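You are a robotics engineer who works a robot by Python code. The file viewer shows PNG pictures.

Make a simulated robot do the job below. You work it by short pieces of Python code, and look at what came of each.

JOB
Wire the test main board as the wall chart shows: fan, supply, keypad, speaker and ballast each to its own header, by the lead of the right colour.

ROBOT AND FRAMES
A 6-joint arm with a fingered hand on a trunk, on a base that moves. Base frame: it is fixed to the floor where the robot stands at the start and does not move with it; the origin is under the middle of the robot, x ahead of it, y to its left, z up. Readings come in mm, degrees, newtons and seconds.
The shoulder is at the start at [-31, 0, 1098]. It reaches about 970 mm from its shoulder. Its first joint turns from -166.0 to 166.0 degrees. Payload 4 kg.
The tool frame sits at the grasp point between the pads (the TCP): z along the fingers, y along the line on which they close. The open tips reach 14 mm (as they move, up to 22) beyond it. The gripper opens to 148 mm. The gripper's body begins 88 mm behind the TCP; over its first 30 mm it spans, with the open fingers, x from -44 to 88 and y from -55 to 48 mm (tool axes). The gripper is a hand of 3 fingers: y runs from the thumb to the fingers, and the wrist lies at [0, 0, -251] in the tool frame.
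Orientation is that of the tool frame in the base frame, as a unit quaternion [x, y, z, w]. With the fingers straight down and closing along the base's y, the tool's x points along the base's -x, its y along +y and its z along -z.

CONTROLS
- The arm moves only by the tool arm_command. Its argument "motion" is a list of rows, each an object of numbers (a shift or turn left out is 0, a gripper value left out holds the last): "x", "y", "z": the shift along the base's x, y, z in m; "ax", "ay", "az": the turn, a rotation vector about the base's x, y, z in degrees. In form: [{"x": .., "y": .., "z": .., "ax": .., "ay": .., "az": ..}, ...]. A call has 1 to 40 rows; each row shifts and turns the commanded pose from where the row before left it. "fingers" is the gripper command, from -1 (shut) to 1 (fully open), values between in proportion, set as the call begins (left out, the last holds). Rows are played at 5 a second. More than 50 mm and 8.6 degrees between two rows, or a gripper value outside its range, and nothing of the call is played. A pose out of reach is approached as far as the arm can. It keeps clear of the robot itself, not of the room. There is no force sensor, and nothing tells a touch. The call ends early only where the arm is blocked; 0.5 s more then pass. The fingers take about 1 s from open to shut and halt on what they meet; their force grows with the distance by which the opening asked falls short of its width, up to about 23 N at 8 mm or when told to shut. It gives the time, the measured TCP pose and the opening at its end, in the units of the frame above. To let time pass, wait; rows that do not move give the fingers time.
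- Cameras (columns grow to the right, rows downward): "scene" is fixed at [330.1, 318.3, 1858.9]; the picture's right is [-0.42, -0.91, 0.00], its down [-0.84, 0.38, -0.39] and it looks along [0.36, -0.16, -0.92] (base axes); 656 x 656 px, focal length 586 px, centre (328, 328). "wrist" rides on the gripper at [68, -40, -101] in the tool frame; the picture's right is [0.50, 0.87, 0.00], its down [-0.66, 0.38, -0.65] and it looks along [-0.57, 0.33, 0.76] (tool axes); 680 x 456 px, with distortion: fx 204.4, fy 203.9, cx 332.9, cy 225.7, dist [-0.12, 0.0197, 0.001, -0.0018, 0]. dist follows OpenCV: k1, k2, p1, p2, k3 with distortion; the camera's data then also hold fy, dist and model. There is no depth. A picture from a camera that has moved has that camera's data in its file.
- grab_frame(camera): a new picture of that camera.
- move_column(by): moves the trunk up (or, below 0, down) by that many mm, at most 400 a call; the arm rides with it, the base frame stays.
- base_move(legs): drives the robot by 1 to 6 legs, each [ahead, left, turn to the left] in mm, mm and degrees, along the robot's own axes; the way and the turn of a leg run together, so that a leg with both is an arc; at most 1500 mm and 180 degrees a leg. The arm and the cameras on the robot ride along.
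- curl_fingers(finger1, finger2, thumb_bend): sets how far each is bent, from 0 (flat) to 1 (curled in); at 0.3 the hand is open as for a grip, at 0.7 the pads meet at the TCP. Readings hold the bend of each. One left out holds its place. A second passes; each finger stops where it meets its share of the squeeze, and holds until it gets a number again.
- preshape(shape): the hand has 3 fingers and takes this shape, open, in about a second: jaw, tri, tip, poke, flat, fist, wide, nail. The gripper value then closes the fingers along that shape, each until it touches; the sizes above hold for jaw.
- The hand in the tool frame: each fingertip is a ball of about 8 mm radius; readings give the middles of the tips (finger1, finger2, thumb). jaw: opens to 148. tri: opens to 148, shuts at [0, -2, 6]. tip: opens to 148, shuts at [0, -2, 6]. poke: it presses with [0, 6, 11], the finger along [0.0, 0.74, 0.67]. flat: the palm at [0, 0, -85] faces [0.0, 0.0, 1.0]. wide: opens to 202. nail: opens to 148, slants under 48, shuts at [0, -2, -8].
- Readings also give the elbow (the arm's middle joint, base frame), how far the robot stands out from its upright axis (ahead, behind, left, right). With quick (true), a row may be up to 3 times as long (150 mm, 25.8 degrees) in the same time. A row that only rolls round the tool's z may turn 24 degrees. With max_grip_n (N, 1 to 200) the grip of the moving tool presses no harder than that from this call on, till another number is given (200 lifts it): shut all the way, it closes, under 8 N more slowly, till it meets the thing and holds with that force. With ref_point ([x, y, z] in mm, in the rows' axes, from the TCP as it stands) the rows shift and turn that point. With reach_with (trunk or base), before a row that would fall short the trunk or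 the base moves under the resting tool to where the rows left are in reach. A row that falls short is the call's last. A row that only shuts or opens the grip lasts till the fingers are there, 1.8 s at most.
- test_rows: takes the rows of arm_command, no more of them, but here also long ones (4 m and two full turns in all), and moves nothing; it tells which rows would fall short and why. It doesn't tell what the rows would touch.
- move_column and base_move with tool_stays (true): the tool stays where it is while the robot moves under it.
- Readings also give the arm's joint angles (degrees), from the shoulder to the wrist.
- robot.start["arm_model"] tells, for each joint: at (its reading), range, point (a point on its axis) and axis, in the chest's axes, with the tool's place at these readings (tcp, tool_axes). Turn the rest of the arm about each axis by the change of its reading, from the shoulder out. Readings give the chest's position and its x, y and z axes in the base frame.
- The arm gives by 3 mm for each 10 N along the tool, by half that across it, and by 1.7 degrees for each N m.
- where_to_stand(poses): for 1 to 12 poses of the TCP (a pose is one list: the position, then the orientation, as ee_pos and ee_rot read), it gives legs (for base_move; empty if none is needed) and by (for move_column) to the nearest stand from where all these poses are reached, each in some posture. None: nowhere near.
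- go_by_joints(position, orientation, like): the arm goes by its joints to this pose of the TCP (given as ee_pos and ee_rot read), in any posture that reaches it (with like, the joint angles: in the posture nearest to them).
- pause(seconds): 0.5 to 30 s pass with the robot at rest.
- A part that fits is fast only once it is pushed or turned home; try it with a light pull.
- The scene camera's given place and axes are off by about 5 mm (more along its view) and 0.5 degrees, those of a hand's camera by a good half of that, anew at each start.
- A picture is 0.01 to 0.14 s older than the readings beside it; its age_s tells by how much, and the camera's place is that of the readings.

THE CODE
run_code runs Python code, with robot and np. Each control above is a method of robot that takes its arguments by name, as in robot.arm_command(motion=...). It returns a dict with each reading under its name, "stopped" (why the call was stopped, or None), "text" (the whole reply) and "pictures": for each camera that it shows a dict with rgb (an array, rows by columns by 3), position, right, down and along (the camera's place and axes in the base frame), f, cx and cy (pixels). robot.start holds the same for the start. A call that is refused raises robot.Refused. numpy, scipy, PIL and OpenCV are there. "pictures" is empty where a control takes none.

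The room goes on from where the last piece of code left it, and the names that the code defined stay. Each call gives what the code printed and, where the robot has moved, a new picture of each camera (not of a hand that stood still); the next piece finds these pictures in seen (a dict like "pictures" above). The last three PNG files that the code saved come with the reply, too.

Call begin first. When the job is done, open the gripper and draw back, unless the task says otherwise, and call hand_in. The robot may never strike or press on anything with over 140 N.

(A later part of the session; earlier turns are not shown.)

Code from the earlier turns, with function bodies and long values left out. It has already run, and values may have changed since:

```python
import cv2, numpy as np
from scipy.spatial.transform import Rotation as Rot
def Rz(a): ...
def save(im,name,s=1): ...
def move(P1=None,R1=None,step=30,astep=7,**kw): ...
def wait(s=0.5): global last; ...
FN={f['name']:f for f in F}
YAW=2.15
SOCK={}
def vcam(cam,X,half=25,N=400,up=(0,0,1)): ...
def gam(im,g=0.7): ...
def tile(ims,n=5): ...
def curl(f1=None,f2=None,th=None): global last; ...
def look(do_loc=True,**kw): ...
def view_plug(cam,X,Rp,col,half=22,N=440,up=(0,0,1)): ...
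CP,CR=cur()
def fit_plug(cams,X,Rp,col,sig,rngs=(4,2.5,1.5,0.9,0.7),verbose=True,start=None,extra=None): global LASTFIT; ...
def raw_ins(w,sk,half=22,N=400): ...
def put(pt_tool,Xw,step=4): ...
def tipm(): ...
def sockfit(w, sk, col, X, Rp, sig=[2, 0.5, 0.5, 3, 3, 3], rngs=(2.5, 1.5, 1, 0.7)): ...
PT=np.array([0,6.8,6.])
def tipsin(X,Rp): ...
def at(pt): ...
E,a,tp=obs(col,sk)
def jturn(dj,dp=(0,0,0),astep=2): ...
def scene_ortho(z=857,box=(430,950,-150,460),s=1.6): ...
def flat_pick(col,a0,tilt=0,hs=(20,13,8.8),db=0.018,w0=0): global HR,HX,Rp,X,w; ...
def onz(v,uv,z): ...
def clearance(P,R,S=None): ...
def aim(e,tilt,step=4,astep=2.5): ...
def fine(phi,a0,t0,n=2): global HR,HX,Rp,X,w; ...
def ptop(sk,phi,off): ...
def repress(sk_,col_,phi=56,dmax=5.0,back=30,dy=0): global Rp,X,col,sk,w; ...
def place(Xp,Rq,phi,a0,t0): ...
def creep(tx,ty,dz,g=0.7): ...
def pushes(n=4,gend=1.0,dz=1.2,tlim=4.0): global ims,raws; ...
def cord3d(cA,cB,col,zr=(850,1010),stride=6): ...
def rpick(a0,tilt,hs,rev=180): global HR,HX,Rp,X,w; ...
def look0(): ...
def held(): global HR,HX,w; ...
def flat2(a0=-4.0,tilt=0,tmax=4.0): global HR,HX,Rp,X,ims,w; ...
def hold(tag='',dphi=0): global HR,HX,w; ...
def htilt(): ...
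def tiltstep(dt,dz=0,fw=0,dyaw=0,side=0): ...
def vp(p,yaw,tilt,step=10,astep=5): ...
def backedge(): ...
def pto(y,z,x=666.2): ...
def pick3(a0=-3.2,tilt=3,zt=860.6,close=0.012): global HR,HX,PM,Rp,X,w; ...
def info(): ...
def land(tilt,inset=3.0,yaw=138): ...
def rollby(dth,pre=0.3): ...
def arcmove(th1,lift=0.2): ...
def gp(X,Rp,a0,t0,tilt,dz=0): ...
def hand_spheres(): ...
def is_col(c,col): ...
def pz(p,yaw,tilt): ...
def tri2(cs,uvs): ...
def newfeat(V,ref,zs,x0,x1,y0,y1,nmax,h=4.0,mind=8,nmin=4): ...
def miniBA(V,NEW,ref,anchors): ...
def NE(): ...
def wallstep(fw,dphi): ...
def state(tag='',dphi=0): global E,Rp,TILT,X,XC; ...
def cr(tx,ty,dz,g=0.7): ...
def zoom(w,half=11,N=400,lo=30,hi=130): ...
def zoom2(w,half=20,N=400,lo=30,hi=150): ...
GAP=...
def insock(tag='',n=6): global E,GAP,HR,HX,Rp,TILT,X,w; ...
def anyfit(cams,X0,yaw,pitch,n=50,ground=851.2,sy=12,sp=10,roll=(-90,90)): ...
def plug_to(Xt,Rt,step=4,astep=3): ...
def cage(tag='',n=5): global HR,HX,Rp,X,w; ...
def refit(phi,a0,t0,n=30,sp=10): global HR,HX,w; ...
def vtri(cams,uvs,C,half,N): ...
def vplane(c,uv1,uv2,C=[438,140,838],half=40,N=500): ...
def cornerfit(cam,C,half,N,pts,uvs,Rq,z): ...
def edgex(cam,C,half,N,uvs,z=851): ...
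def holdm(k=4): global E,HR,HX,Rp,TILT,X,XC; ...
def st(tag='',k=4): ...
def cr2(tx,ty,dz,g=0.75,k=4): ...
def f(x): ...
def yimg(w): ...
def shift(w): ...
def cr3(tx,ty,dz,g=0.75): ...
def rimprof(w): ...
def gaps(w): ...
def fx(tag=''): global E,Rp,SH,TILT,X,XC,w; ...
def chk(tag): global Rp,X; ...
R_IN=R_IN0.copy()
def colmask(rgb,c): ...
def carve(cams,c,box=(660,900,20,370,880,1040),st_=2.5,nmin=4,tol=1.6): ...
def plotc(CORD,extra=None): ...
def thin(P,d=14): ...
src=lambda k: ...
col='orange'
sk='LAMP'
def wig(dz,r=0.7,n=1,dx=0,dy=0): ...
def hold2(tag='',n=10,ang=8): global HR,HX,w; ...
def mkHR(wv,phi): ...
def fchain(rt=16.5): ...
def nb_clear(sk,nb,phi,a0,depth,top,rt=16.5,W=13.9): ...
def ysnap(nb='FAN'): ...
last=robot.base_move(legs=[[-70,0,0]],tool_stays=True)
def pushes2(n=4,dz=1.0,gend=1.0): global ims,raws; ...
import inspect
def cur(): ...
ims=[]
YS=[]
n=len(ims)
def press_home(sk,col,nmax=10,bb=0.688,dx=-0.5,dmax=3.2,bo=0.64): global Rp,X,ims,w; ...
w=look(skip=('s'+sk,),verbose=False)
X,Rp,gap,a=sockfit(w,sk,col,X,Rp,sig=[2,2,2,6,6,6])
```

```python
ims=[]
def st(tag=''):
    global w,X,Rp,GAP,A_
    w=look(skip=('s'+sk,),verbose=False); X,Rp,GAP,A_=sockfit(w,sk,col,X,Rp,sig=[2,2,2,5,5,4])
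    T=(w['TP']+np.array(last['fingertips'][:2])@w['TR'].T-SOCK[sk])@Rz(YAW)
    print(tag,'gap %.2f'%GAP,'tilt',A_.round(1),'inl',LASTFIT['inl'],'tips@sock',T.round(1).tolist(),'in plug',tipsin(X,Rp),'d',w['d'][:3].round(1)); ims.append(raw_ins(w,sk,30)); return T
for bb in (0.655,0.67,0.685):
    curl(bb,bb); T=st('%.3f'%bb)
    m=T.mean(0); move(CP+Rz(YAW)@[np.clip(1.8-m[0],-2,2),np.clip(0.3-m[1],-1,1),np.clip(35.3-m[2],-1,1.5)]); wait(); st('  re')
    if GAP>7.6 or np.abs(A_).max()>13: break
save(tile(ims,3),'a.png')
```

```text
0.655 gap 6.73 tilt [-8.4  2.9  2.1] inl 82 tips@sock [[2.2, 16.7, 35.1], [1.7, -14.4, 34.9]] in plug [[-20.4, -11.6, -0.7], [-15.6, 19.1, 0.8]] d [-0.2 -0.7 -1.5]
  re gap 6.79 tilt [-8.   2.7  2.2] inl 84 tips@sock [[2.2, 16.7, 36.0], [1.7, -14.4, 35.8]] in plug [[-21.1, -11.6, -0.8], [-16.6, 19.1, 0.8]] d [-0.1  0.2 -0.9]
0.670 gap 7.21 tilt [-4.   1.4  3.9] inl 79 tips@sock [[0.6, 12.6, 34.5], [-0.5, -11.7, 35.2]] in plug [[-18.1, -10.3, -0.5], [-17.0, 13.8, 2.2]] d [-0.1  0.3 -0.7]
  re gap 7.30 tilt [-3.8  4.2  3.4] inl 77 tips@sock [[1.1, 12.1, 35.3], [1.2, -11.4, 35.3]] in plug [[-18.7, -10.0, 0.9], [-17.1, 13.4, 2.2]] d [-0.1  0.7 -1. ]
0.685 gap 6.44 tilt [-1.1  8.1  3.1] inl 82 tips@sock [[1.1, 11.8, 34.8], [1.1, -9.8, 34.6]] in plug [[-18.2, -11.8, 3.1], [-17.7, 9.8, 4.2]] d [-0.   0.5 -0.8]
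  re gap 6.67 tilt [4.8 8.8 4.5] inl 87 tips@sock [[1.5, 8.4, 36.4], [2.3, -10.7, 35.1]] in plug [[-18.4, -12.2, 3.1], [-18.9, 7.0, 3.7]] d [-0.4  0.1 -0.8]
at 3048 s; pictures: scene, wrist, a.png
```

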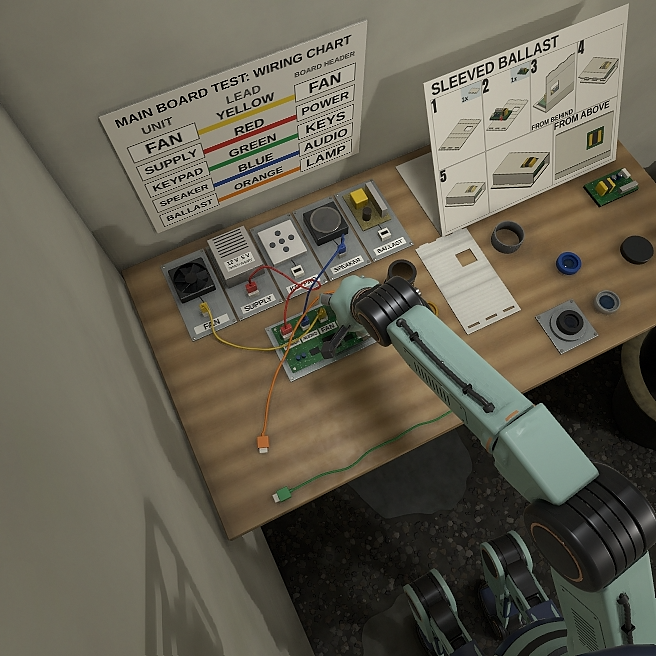

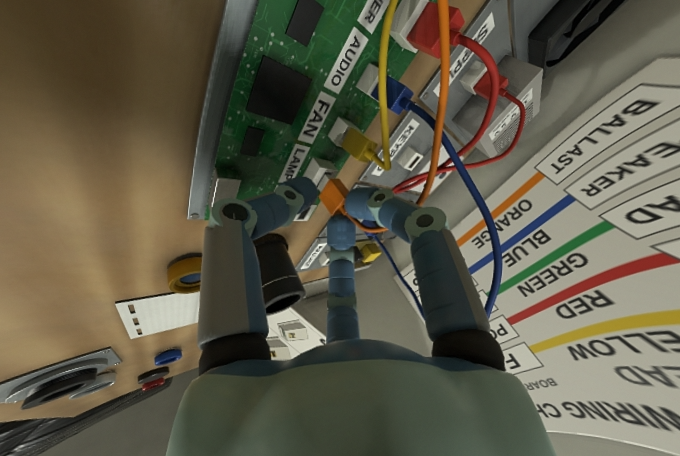

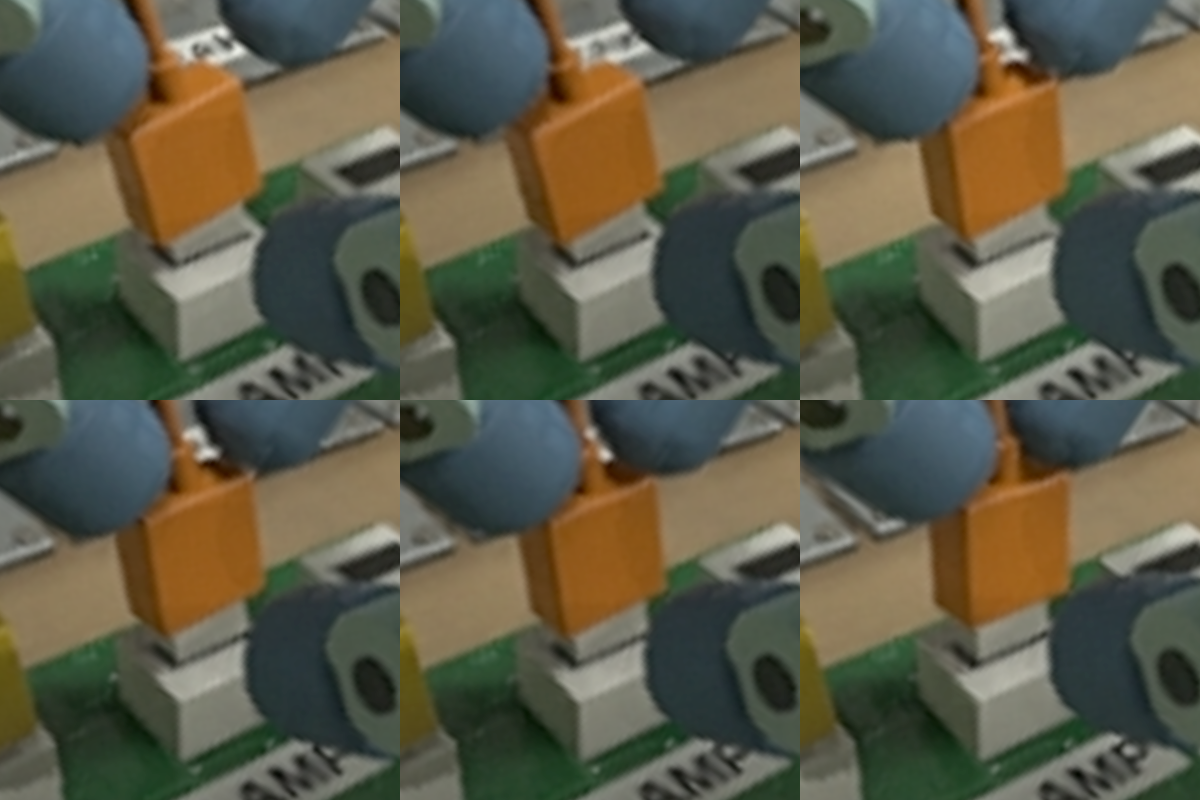

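```python
wait(); w=look(skip=('s'+sk,),verbose=False)
tpw=w['TP']+np.array(last['fingertips'][:2])@w['TR'].T; mt=tpw.mean(0)
best=None; rs=np.random.RandomState(1)
for i in range(12):
    X1=X+rs.randn(3)*1.0; R1=Rp@Rot.from_rotvec(rs.randn(3)*4,degrees=True).as_matrix()
    X2,R2=fit_plug(w['cam'],X1,R1,col,[4,4,4,8,8,8],rngs=(2.5,1.5,1,0.7),verbose=False,extra=lambda X,R:[((mt-X)@R[:,1])/0.5])
    N=X2+R2[:,0]*17.68; print(LASTFIT['inl'],(Rz(-YAW)@(N-SOCK[sk])).round(1),Rot.from_matrix(R2@R_IN.T).as_rotvec(degrees=True).round(1),tipsin(X2,R2))
    if best is None or LASTFIT['inl']>best[0]: best=(LASTFIT['inl'],X2,R2)
_,X,Rp=best; HX,HR=w['TR'].T@(X-w['TP']),w['TR'].T@Rp
Z=zoom(w,11,500,30,170); save(np.vstack([np.hstack([Z[:500],Z[500:]]),view_plug(w['cam'],X,Rp,col,32,500)]),'a.png'); print(last['fingertips'])
```

```text
82 [-1.2 -0.2 -0. ] [-0.8  9.7  2.2] [[-16.3, -11.4, 2.3], [-17.9, 10.7, 6.2]]
83 [-1.1 -0.2 -0. ] [-0.8  9.5  2.2] [[-16.3, -11.4, 2.2], [-17.9, 10.8, 6.1]]
82 [-1.3 -0.1  0.1] [-0.8  9.7  2.2] [[-16.2, -11.3, 2.2], [-17.9, 10.8, 6.1]]
82 [-0.8 -0.5 -0.2] [-1.4  8.8  2.1] [[-16.6, -11.3, 2.2], [-18.0, 10.9, 6.1]]
82 [-1.2 -0.1  0. ] [-0.8  9.7  2.2] [[-16.3, -11.3, 2.2], [-17.9, 10.8, 6.2]]
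82 [-1.2 -0.1  0. ] [-0.8  9.8  2.2] [[-16.3, -11.3, 2.2], [-17.9, 10.8, 6.2]]
81 [-1.3 -0.1  0.1] [-0.8  9.8  2.2] [[-16.2, -11.3, 2.2], [-17.8, 10.8, 6.1]]
81 [-1.  -0.2 -0. ] [-1.1  9.3  2.2] [[-16.4, -11.3, 2.1], [-17.9, 10.9, 6.1]]
82 [-1.3 -0.1  0. ] [-0.8  9.8  2.2] [[-16.2, -11.3, 2.2], [-17.9, 10.8, 6.2]]
82 [-1.1 -0.2 -0. ] [-1.   9.4  2.2] [[-16.4, -11.3, 2.2], [-17.9, 10.8, 6.1]]
83 [-1.1 -0.2  0. ] [-0.9  9.5  2.2] [[-16.3, -11.3, 2.1], [-17.9, 10.8, 6.1]]
83 [-1.4 -0.   0.1] [-0.7  9.9  2.3] [[-16.2, -11.3, 2.2], [-17.8, 10.8, 6.2]]
[[12.4, 5.8, 7.6], [-9.8, 4.9, 4.0], [0.3, -26.2, 5.6]]
at 3048 s; pictures: scene, wrist, a.png
```

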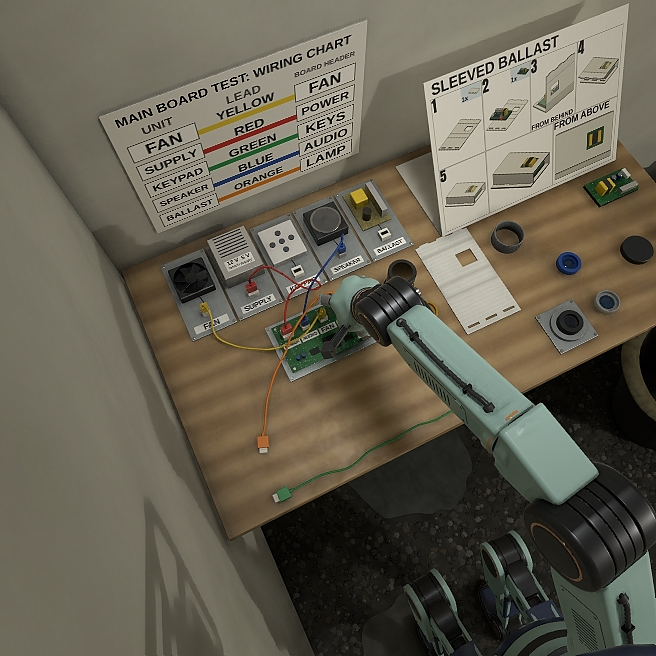

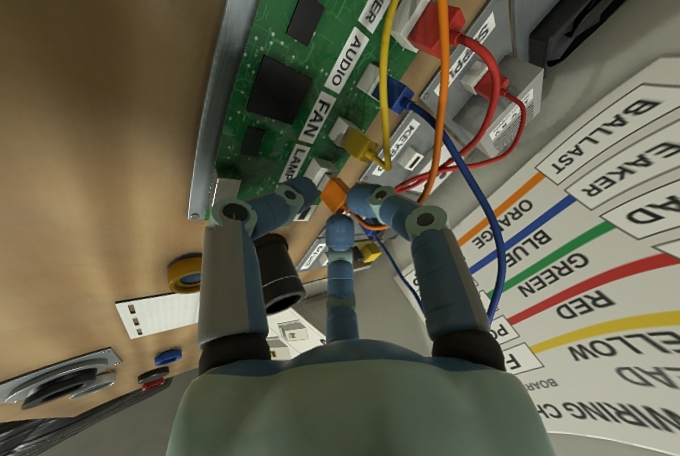

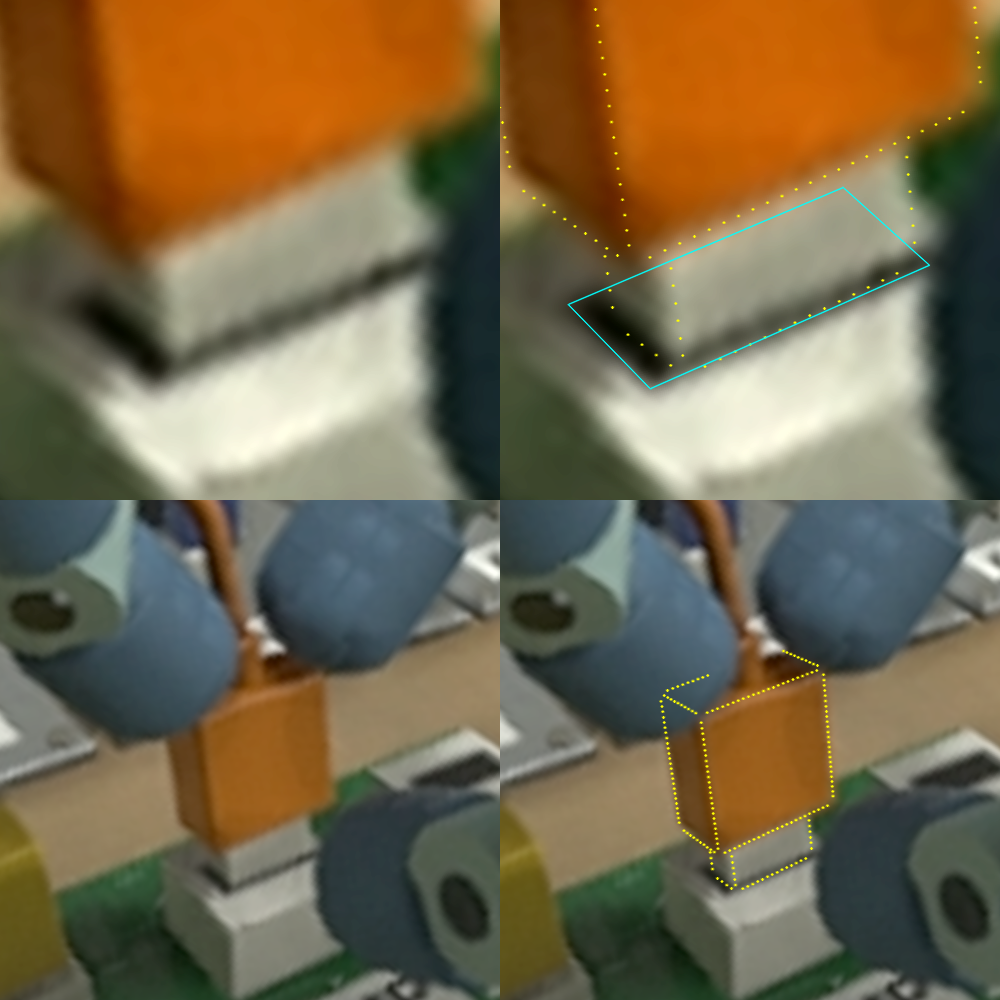

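```python
def st2(tag='',n=6,wc=0.7,show=True):
    global w,X,Rp,HX,HR,E,TILT,XC
    w=look(skip=('s'+sk,),verbose=False); mt=at(tipm()); best=None; rs=np.random.RandomState(1); X0,R0=at(HX),w['TR']@HR
    for i in range(n):
        X1=(X0 if i%2==0 else X)+rs.randn(3)*0.8*(i>1); R1=(R0 if i%2==0 else Rp)@Rot.from_rotvec(rs.randn(3)*4*(i>1),degrees=True).as_matrix()
        X2,R2=fit_plug(w['cam'],X1,R1,col,[4,4,4,8,8,8],rngs=(2.5,1.5,1,0.7),verbose=False,extra=lambda X,R:[((mt-X)@R[:,1])/wc])
        if best is None or LASTFIT['inl']>best[0]: best=(LASTFIT['inl'],X2,R2)
    _,X,Rp=best; HX,HR=w['TR'].T@(X-w['TP']),w['TR'].T@Rp
    N=X+Rp[:,0]*17.68; E=Rz(-YAW)@(N-SOCK[sk]); TILT=Rot.from_matrix(Rp@R_IN.T).as_rotvec(degrees=True); r=N-w['cam']['position']; XC=Rz(-YAW)@(N+r*(SOCK[sk][2]-N[2])/r[2]-SOCK[sk])
    print(tag,'E',E.round(1),'ifrim',XC[:2].round(1),'tilt',TILT.round(1),'tips',tipsin(X,Rp),'inl',best[0],last['fingertips'][:2],'d',w['d'][:3].round(1))
    v=vcam(w['cam'],SOCK[sk]+[0,0,17],28,400); ims.append(np.vstack([gam(v['rgb'],0.8),zoom(w,11,400,30,170)[:400]]))
ims=[]
curl(0.707,0.707); wait(); st2('pinch'); wait(); st2('again')
save(np.hstack(ims),'a.png')
```

```text
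pinch E [-1.1  0.4 -1. ] ifrim [-2.1  1. ] tilt [ 2.6 10.5  2.1] tips [[-18.1, -8.4, 3.4], [-17.7, 7.9, 4.5]] inl 78 [[7.9, 5.2, 7.7], [-8.4, 4.3, 8.2]] d [-0.1 -0.2  0.7]
again E [-1.1  0.4 -1. ] ifrim [-2.  1.] tilt [ 2.6 10.5  2. ] tips [[-18.1, -8.5, 3.5], [-17.8, 7.8, 4.5]] inl 82 [[7.9, 5.2, 7.7], [-8.4, 4.3, 8.2]] d [-0.2 -0.2  0.7]
at 3050 s; pictures: scene, wrist, a.png
```

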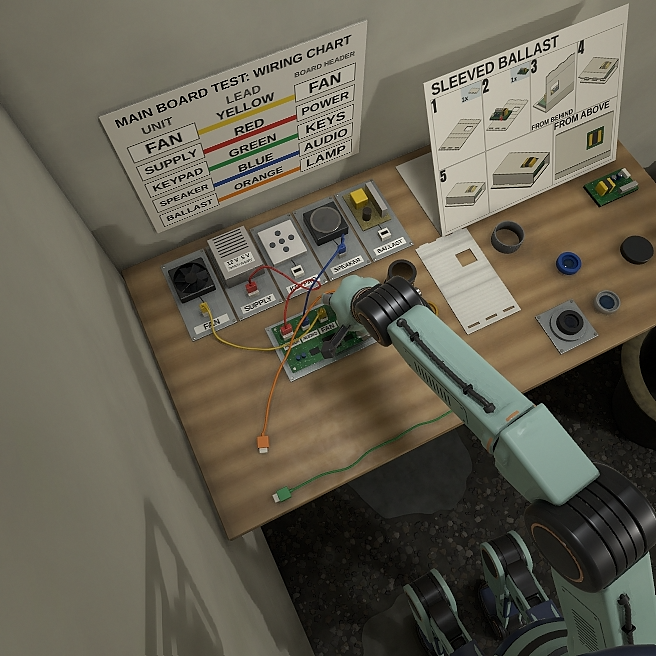

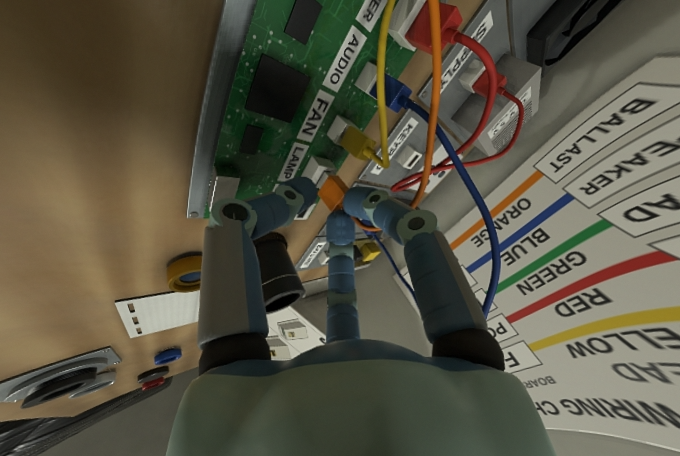

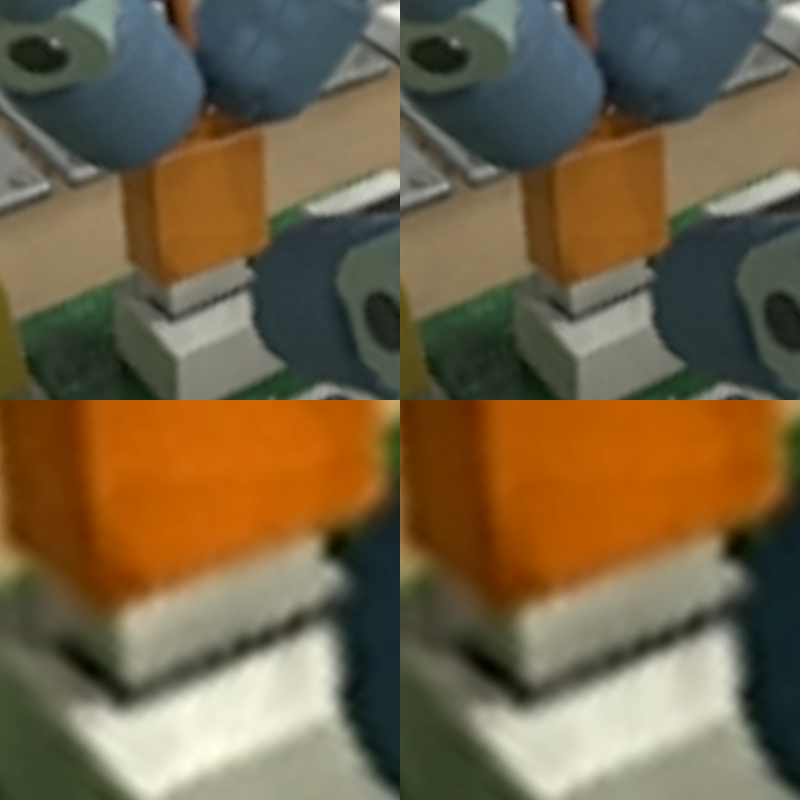

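```python
ims=[]
for i in range(3):
    move(CP+[-np.clip(0.55*(TILT[1]-1),0,2),np.clip(0.2*TILT[0],-0.5,0.5),0]); wait(); st2('back')
    if TILT[1]<2.5: break
save(np.hstack(ims),'a.png')
```

```text
back E [-1.   0.2 -1.1] ifrim [-2.1  1. ] tilt [2.9 5.6 2.3] tips [[-18.3, -8.5, 2.5], [-18.0, 7.7, 3.6]] inl 83 [[7.9, 5.2, 7.7], [-8.4, 4.3, 8.2]] d [-0.2 -0.9  0.8]
back E [-0.9  0.3 -1.4] ifrim [-2.3  1.2] tilt [2.3 2.4 2.4] tips [[-18.8, -8.6, 2.2], [-18.4, 7.7, 3.4]] inl 75 [[7.9, 5.2, 7.7], [-8.4, 4.3, 8.2]] d [ 0.1 -0.9  0.9]
at 3052 s; pictures: scene, wrist, a.png
```

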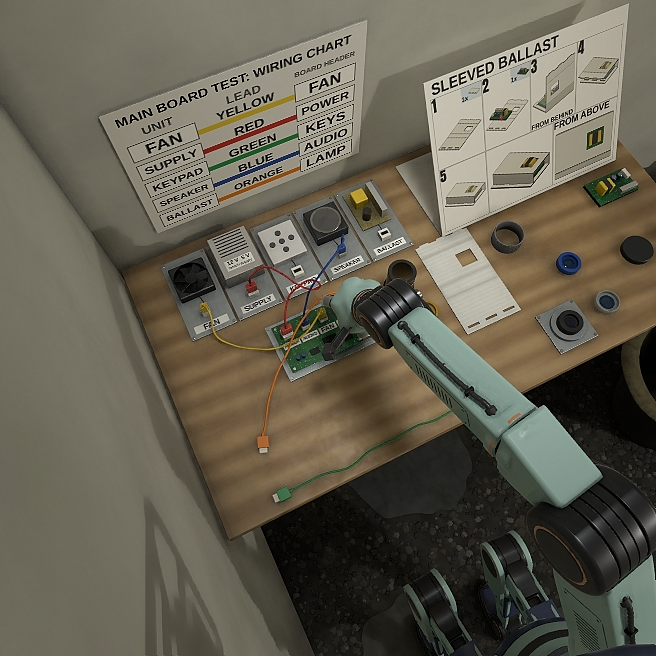

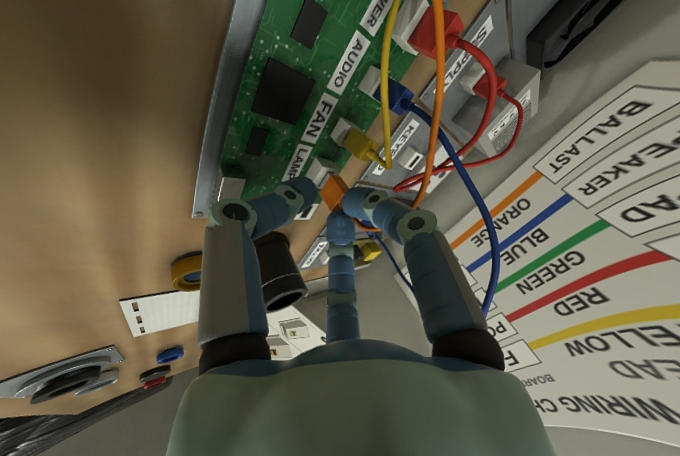

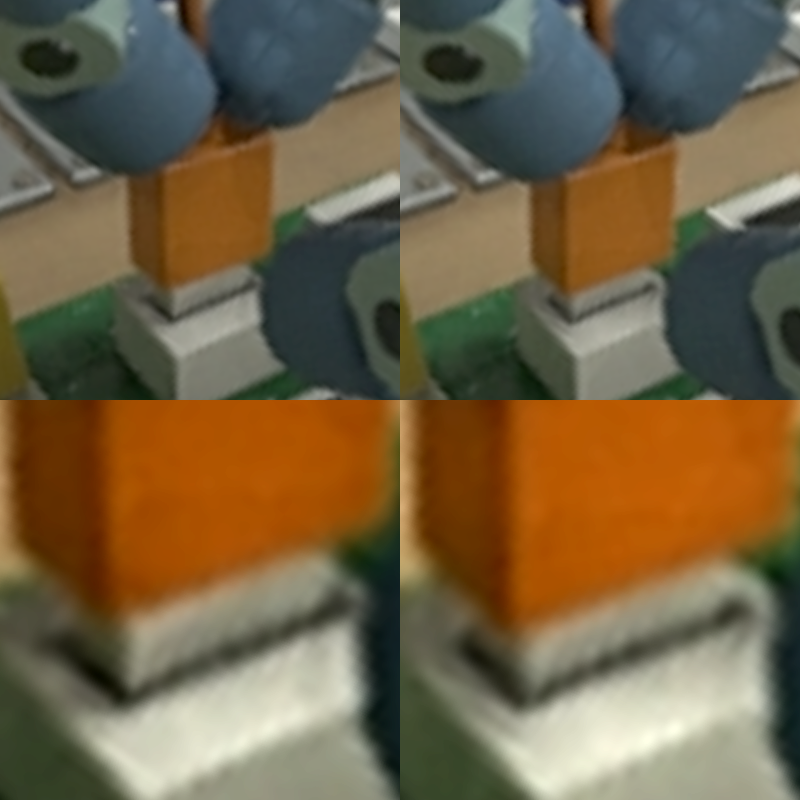

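```python
def spush(n=4,dz=1.1,t0=(1.0,1.5),g=0.3,dlim=6.5):
    global ims
    ims=[]
    for i in range(n):
        move(CP+[np.clip(-g*(TILT[1]-t0[1]),-1,1),np.clip(g*(TILT[0]-t0[0]),-1,1),-dz]); wait(); st2('push',n=4)
        Xg,Rg,gap,a=sockfit(w,sk,col,X,Rp,sig=[3,3,3,4,4,4]); print('      gap %.2f'%gap,a.round(1),LASTFIT['inl'])
        tp=np.array(tipsin(X,Rp))
        if gap<0.6 or np.abs(TILT[:2]).max()>6.5 or np.abs(tp[:,2]).max()>5.5 or w['d'][2]>dlim: break
    save(np.hstack(ims),'a.png')
spush(3)
```

```text
push E [-1.3  0.6 -1.3] ifrim [-2.6  1.4] tilt [2.5 1.2 2.4] tips [[-18.5, -8.5, 1.8], [-18.2, 7.7, 3.0]] inl 75 [[7.9, 5.2, 7.7], [-8.4, 4.3, 8.2]] d [-0.3 -1.2  1.8]
      gap 5.00 [3.7 2.2 2. ] 78
off by [ 0.8 -1.4  3.8 -0.2 -0.4 -0.1]
push E [-1.3  0.7 -2. ] ifrim [-3.3  2. ] tilt [2.4 1.6 3. ] tips [[-18.3, -8.7, 2.1], [-17.9, 8.2, 3.0]] inl 78 [[7.9, 5.2, 7.7], [-9.0, 4.8, 8.5]] d [-0.6 -1.3  1.9]
      gap 4.30 [3.4 2.5 2.6] 83
off by [ 0.9 -3.8  4.1 -0.3 -0.5 -0.1]
push E [-1.3  0.7 -2.1] ifrim [-3.4  2.1] tilt [2.  2.7 3.2] tips [[-18.2, -8.7, 2.3], [-18.8, 7.9, 2.7]] inl 78 [[7.9, 5.2, 7.7], [-8.7, 5.8, 8.0]] d [-0.1 -1.5  2.9]
      gap 4.21 [3.1 3.7 2.9] 78
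at 3055 s; pictures: scene, wrist, a.png
```

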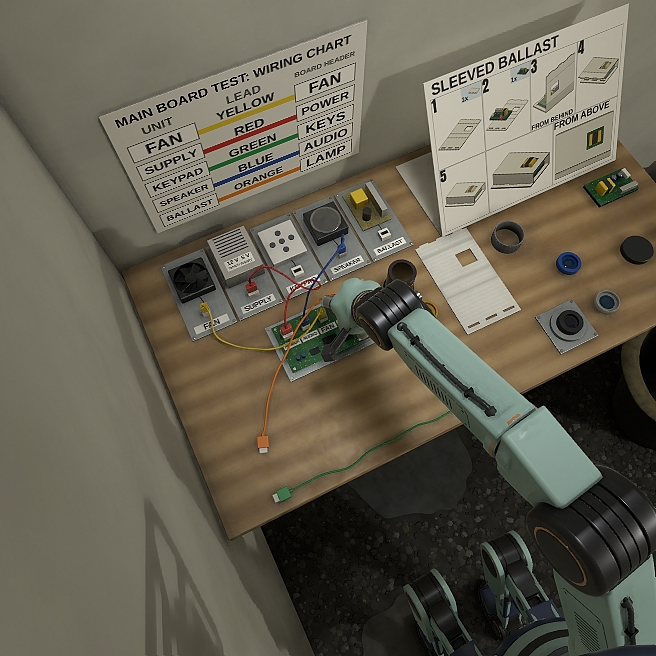

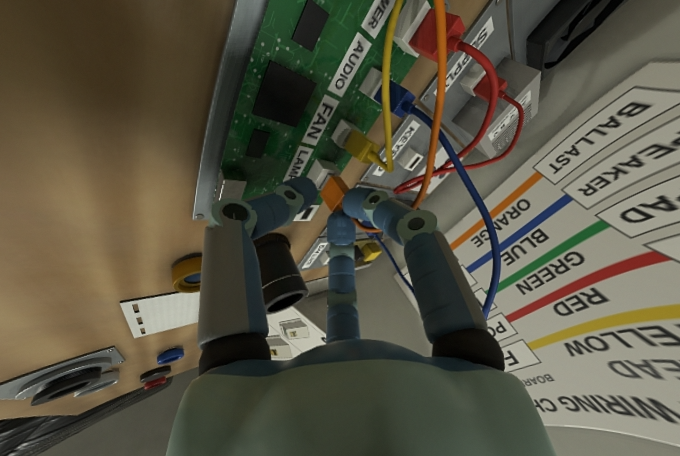

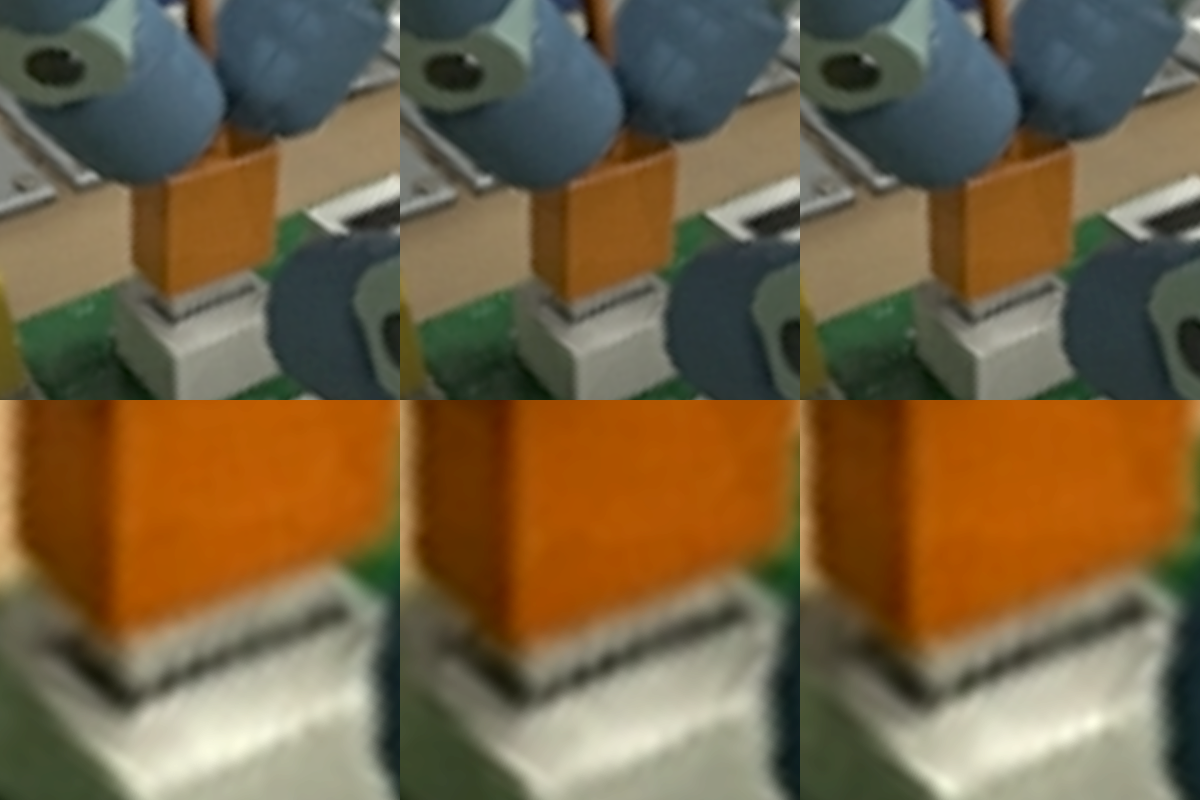

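```python
spush(3,dz=1.0,t0=(1.0,1.0),dlim=5.6)
```

```text
push E [-0.7  0.7 -3.4] ifrim [-4.2  2.9] tilt [0.5 0.2 2.2] tips [[-19.8, -10.2, 6.5], [-19.7, 9.7, 5.2]] inl 72 [[10.0, 2.6, 4.6], [-9.9, 4.4, 5.8]] d [-0.8 -1.6  2.6]
      gap 3.41 [0.9 0.9 1.9] 72
at 3058 s; pictures: scene, wrist, a.png
```

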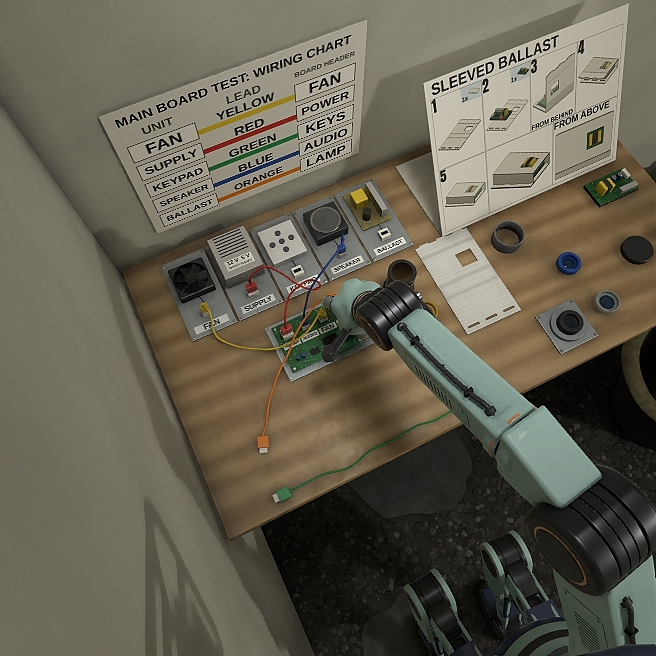

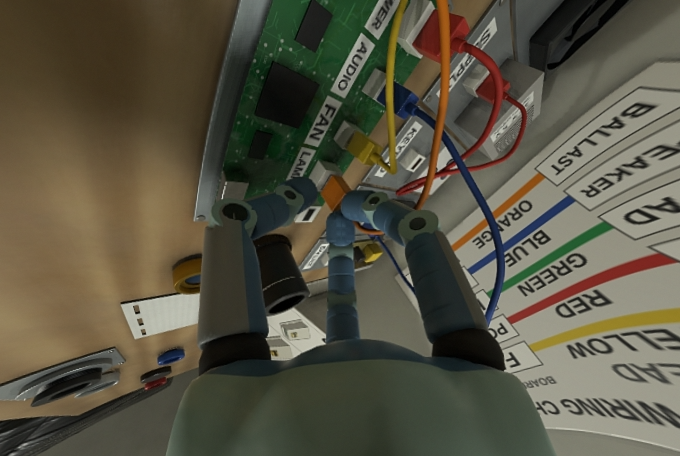

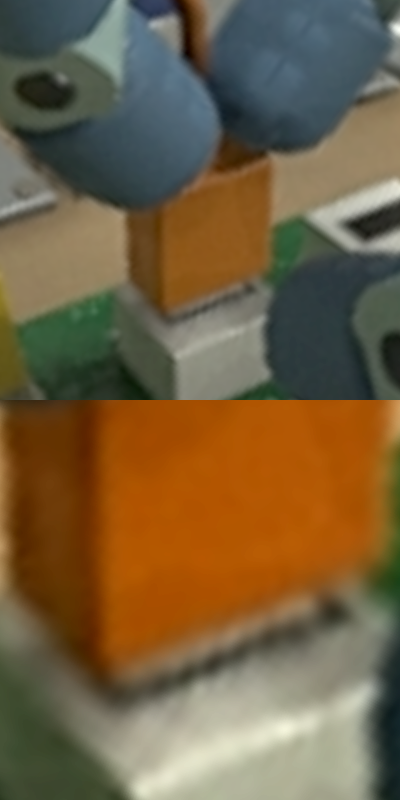

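```python
ims=[]
move(CP+[0,0,3.2]); wait(); st2('unload',n=4)
curl(0.665,0.665); wait(); ims=[]; T=st('open')
for i in range(2):
    top=(X-Rp[:,0]*10-SOCK[sk])@Rz(YAW); m=T.mean(0); move(CP+Rz(YAW)@(top+[2.2,0,10.3]-m)); wait(); T=st('re')
save(tile(ims,3),'a.png')
```

```text
unload E [-2.1  1.3 -1.7] ifrim [-3.7  2.4] tilt [-5.  -7.8  1. ] tips [[-16.8, -5.5, -2.4], [-17.6, 3.3, 4.7]] inl 60 [[8.7, 3.8, 7.3], [-0.2, -1.7, 3.0]] d [-0.2 -0.7 -0.8]
open gap 3.12 tilt [-3.7 -2.5  1.1] inl 88 tips@sock [[-2.5, 14.4, 34.5], [-1.9, -12.7, 35.2]] in plug [[-22.3, -11.9, 0.6], [-21.2, 15.2, 0.6]] d [-0.1 -0.8 -0.9]
re gap 2.69 tilt [-3.6 -1.6  0.5] inl 92 tips@sock [[0.6, 16.2, 33.4], [1.2, -10.9, 34.2]] in plug [[-21.7, -13.7, -1.6], [-20.7, 13.4, -2.0]] d [-0.3  0.  -0.5]
re gap 2.26 tilt [-3.7 -1.   1. ] inl 85 tips@sock [[1.5, 15.7, 32.4], [2.1, -11.4, 33.2]] in plug [[-21.1, -13.2, -2.2], [-20.0, 13.9, -2.3]] d [-0.1  0.5 -0.6]
at 3069 s; pictures: scene, wrist, a.png
```

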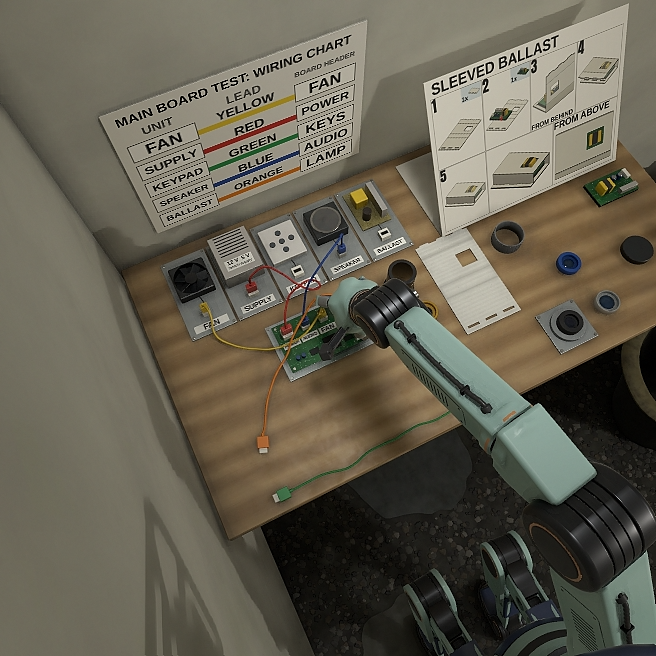

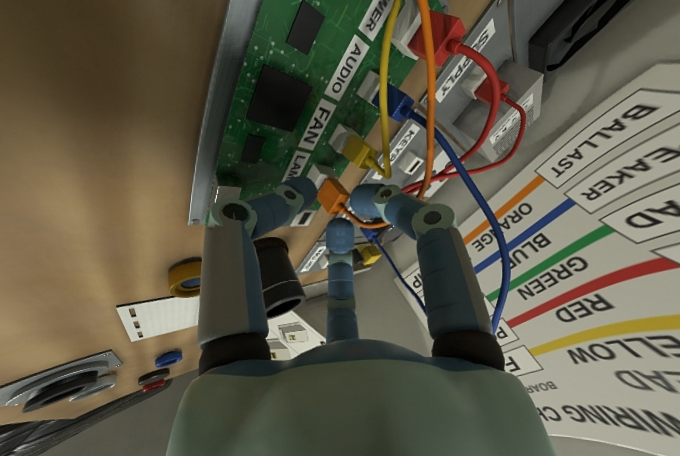

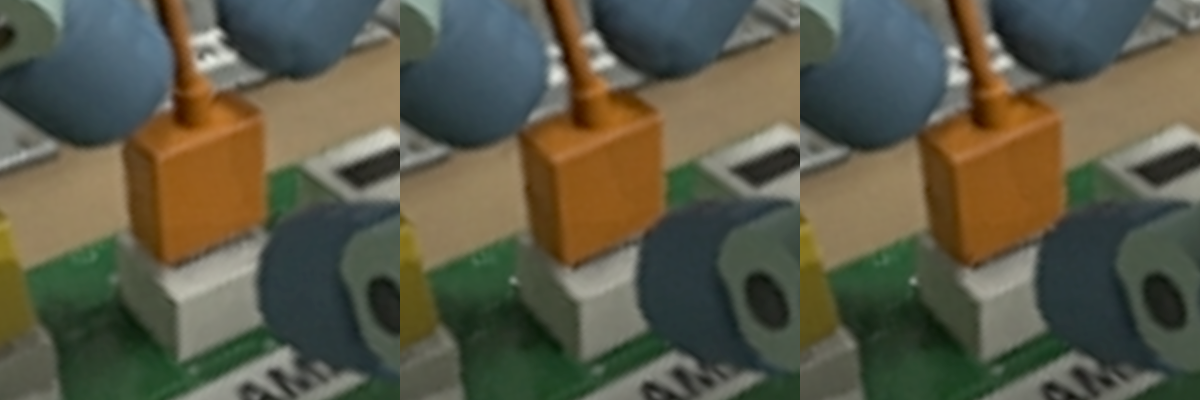

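```python
ims=[]
move(CP+[0.6,-1.0,0.3]); curl(0.698,0.698); wait(); T=st('closed')
for i in range(7):
    move(CP+[np.clip(-0.25*(A_[1]),-0.6,0.6),np.clip(0.2*A_[0],-0.6,0.6),-1.2]); wait(); T=st('press')
    if w['d'][2]>3.6 or np.abs(A_[:2]).max()>7: break
save(tile(ims,4),'a.png')
```

```text
closed gap 1.87 tilt [-1.2  2.4  1.3] inl 79 tips@sock [[1.1, 10.5, 32.9], [-1.0, -7.0, 31.7]] in plug [[-21.3, -9.7, 0.2], [-19.6, 7.7, 2.7]] d [-0.4 -0.1 -0.1]
press gap 2.07 tilt [3.2 2.5 2.4] inl 83 tips@sock [[-0.1, 9.2, 31.1], [0.8, -8.6, 31.2]] in plug [[-18.4, -11.0, 1.0], [-19.6, 6.8, 0.9]] d [-0.   0.1 -0.1]
press gap 1.45 tilt [-0.1  6.2  2.4] inl 82 tips@sock [[-0.4, 9.8, 31.4], [0.4, -8.0, 30.5]] in plug [[-19.6, -9.8, 3.7], [-18.9, 8.1, 3.6]] d [-0.4 -1.3  1.7]
press gap -0.25 tilt [-4.1  5.5 -0.9] inl 66 tips@sock [[-2.4, 11.9, 26.7], [-0.2, -10.0, 28.9]] in plug [[-17.2, -10.0, 5.4], [-18.2, 11.9, 3.0]] d [-0.1  0.4 -0. ]
press gap -0.81 tilt [ 4.9 -1.1  2.6] inl 62 tips@sock [[-2.9, 9.8, 27.7], [-1.6, -8.0, 29.1]] in plug [[-17.6, -12.6, 1.6], [-20.5, 5.1, 1.1]] d [ 0.8 -0.4  0.7]
press gap -0.50 tilt [ 3.8 -5.6  0.4] inl 71 tips@sock [[-2.8, 10.0, 27.7], [-1.6, -7.8, 29.1]] in plug [[-17.6, -12.0, -0.2], [-20.0, 5.7, -1.5]] d [ 0.6 -0.8  1.9]
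off by [ 0.7 -1.4  4.   0.  -0.3  0.2]
press gap 0.26 tilt [  0.7 -11.   -1.2] inl 79 tips@sock [[-2.0, 10.5, 27.7], [-0.8, -7.3, 29.1]] in plug [[-17.1, -10.7, -3.5], [-18.3, 7.1, -5.3]] d [ 0.8 -0.9  3.1]
at 3085 s; pictures: scene, wrist, a.png
```

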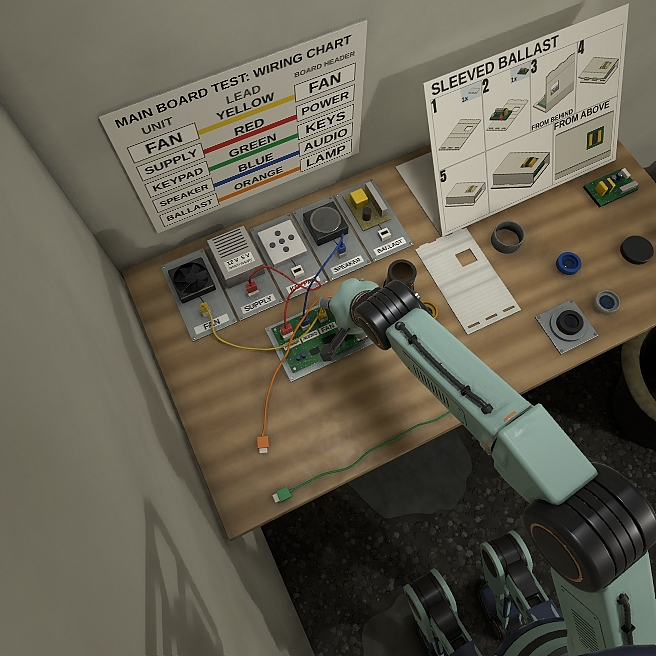

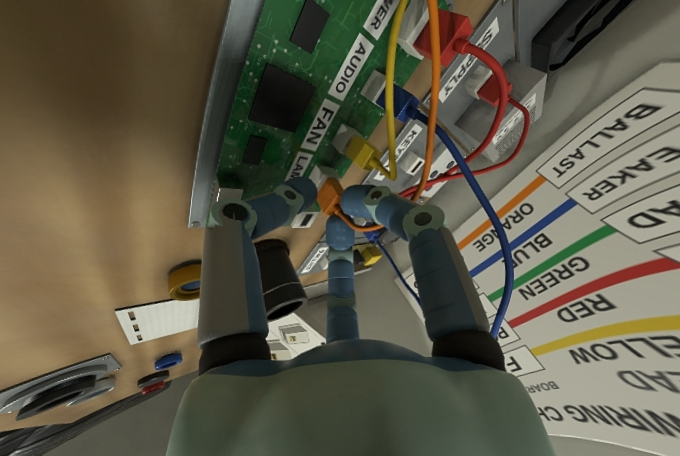

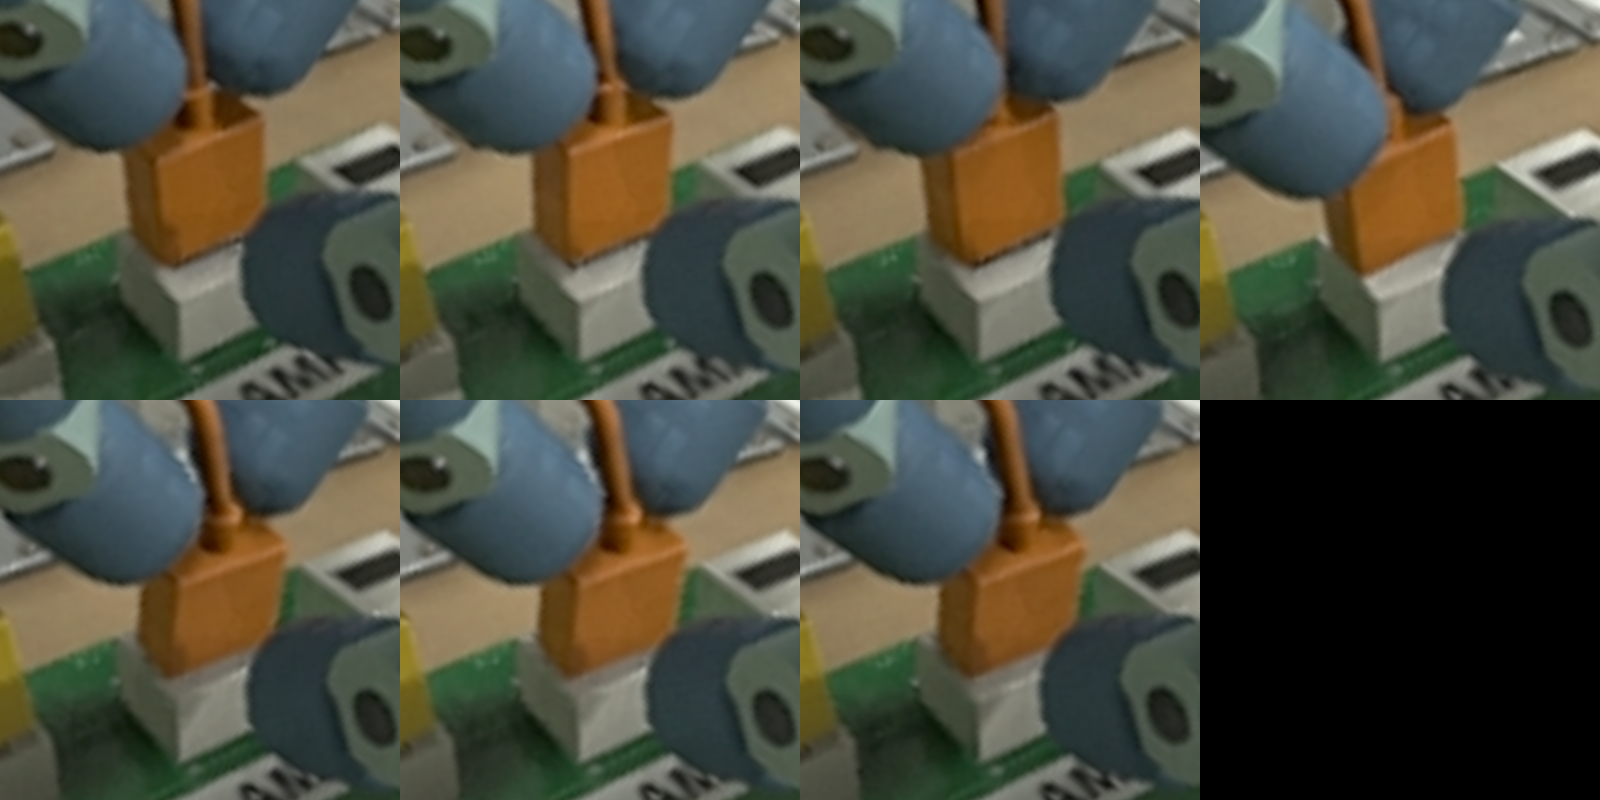

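```python
ims=[]
move(CP+[0.5,0,3.5]); curl(0.66,0.66); wait(); T=st('open')
move(CP+[0,0,5]); wait(1.0); T=st('up')
save(tile(ims,2),'a.png')
```

```text
open gap 0.35 tilt [-1.1 -5.2 -0.5] inl 86 tips@sock [[1.8, 15.5, 29.6], [2.0, -11.0, 28.8]] in plug [[-19.3, -14.8, -4.5], [-17.8, 11.7, -4.9]] d [-0.3  0.4 -1.4]
up gap 0.52 tilt [-2.7 -4.   0.3] inl 92 tips@sock [[2.6, 15.1, 34.6], [2.9, -11.4, 33.7]] in plug [[-24.5, -13.2, -5.2], [-22.3, 13.2, -5.3]] d [ 0.5 -0.  -1.4]
at 3089 s; pictures: scene, wrist, a.png
```

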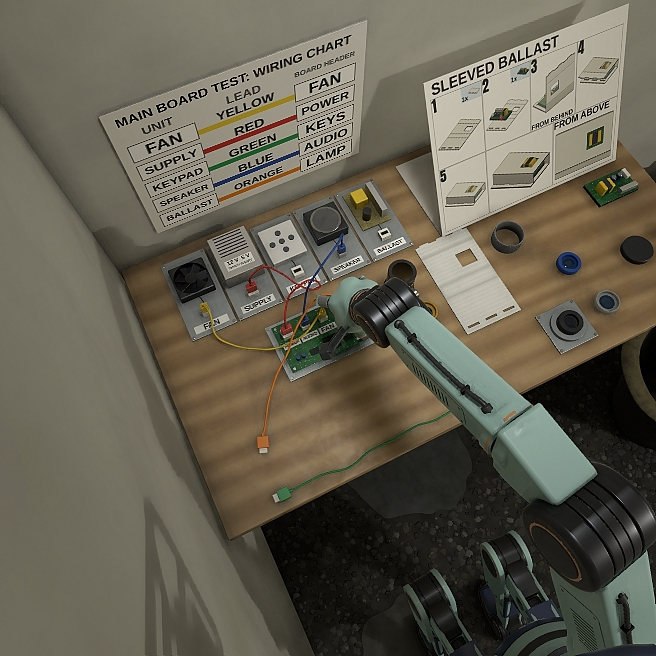

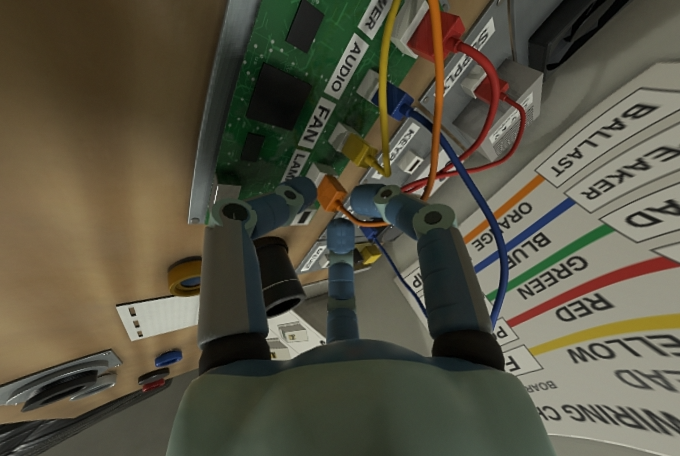

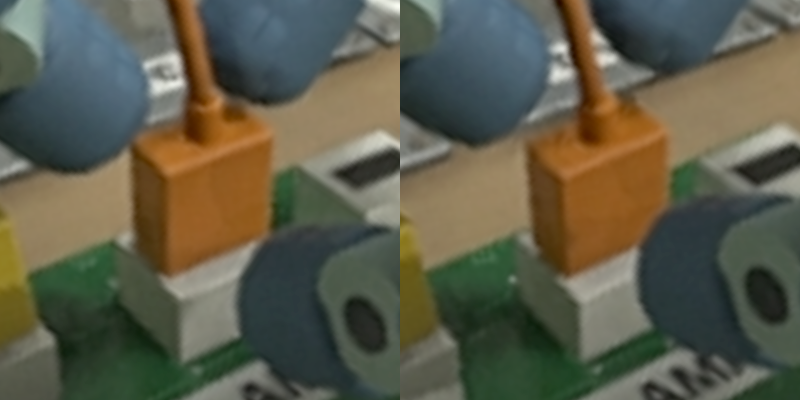

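```python
ims=[]
curl(0.645,0.645)
move(CP+[-12,-2,6],step=6); wait(); T=st('out1')
move(CP+[-25,-6,8],step=8); wait(); T=st('out2')
move(CP+[-30,-5,15],step=10); wait(); T=st('out3')
save(tile(ims,3),'a.png')
```

```text
out1 gap 0.31 tilt [-2.5 -2.9  0.2] inl 99 tips@sock [[-7.9, 15.7, 42.0], [-7.7, -16.0, 42.1]] in plug [[-32.6, -13.5, 5.7], [-31.3, 18.2, 5.7]] d [ 0.8 -0.4 -0. ]
out2 gap 0.09 tilt [-2.3 -1.5  1.6] inl 83 tips@sock [[-32.5, 11.2, 49.8], [-32.6, -21.1, 48.8]] in plug [[-41.0, -9.8, 30.9], [-38.6, 22.4, 32.0]] d [ 1.1 -0.4 -1.4]
out3 gap 0.47 tilt [-2.3 -3.5  0.5] inl 80 tips@sock [[-63.4, 7.6, 64.9], [-63.5, -24.7, 63.9]] in plug [[-58.4, -5.2, 59.2], [-56.0, 27.0, 59.7]] d [ 0.4 -0.2 -1.3]
at 3095 s; pictures: scene, wrist, a.png
```

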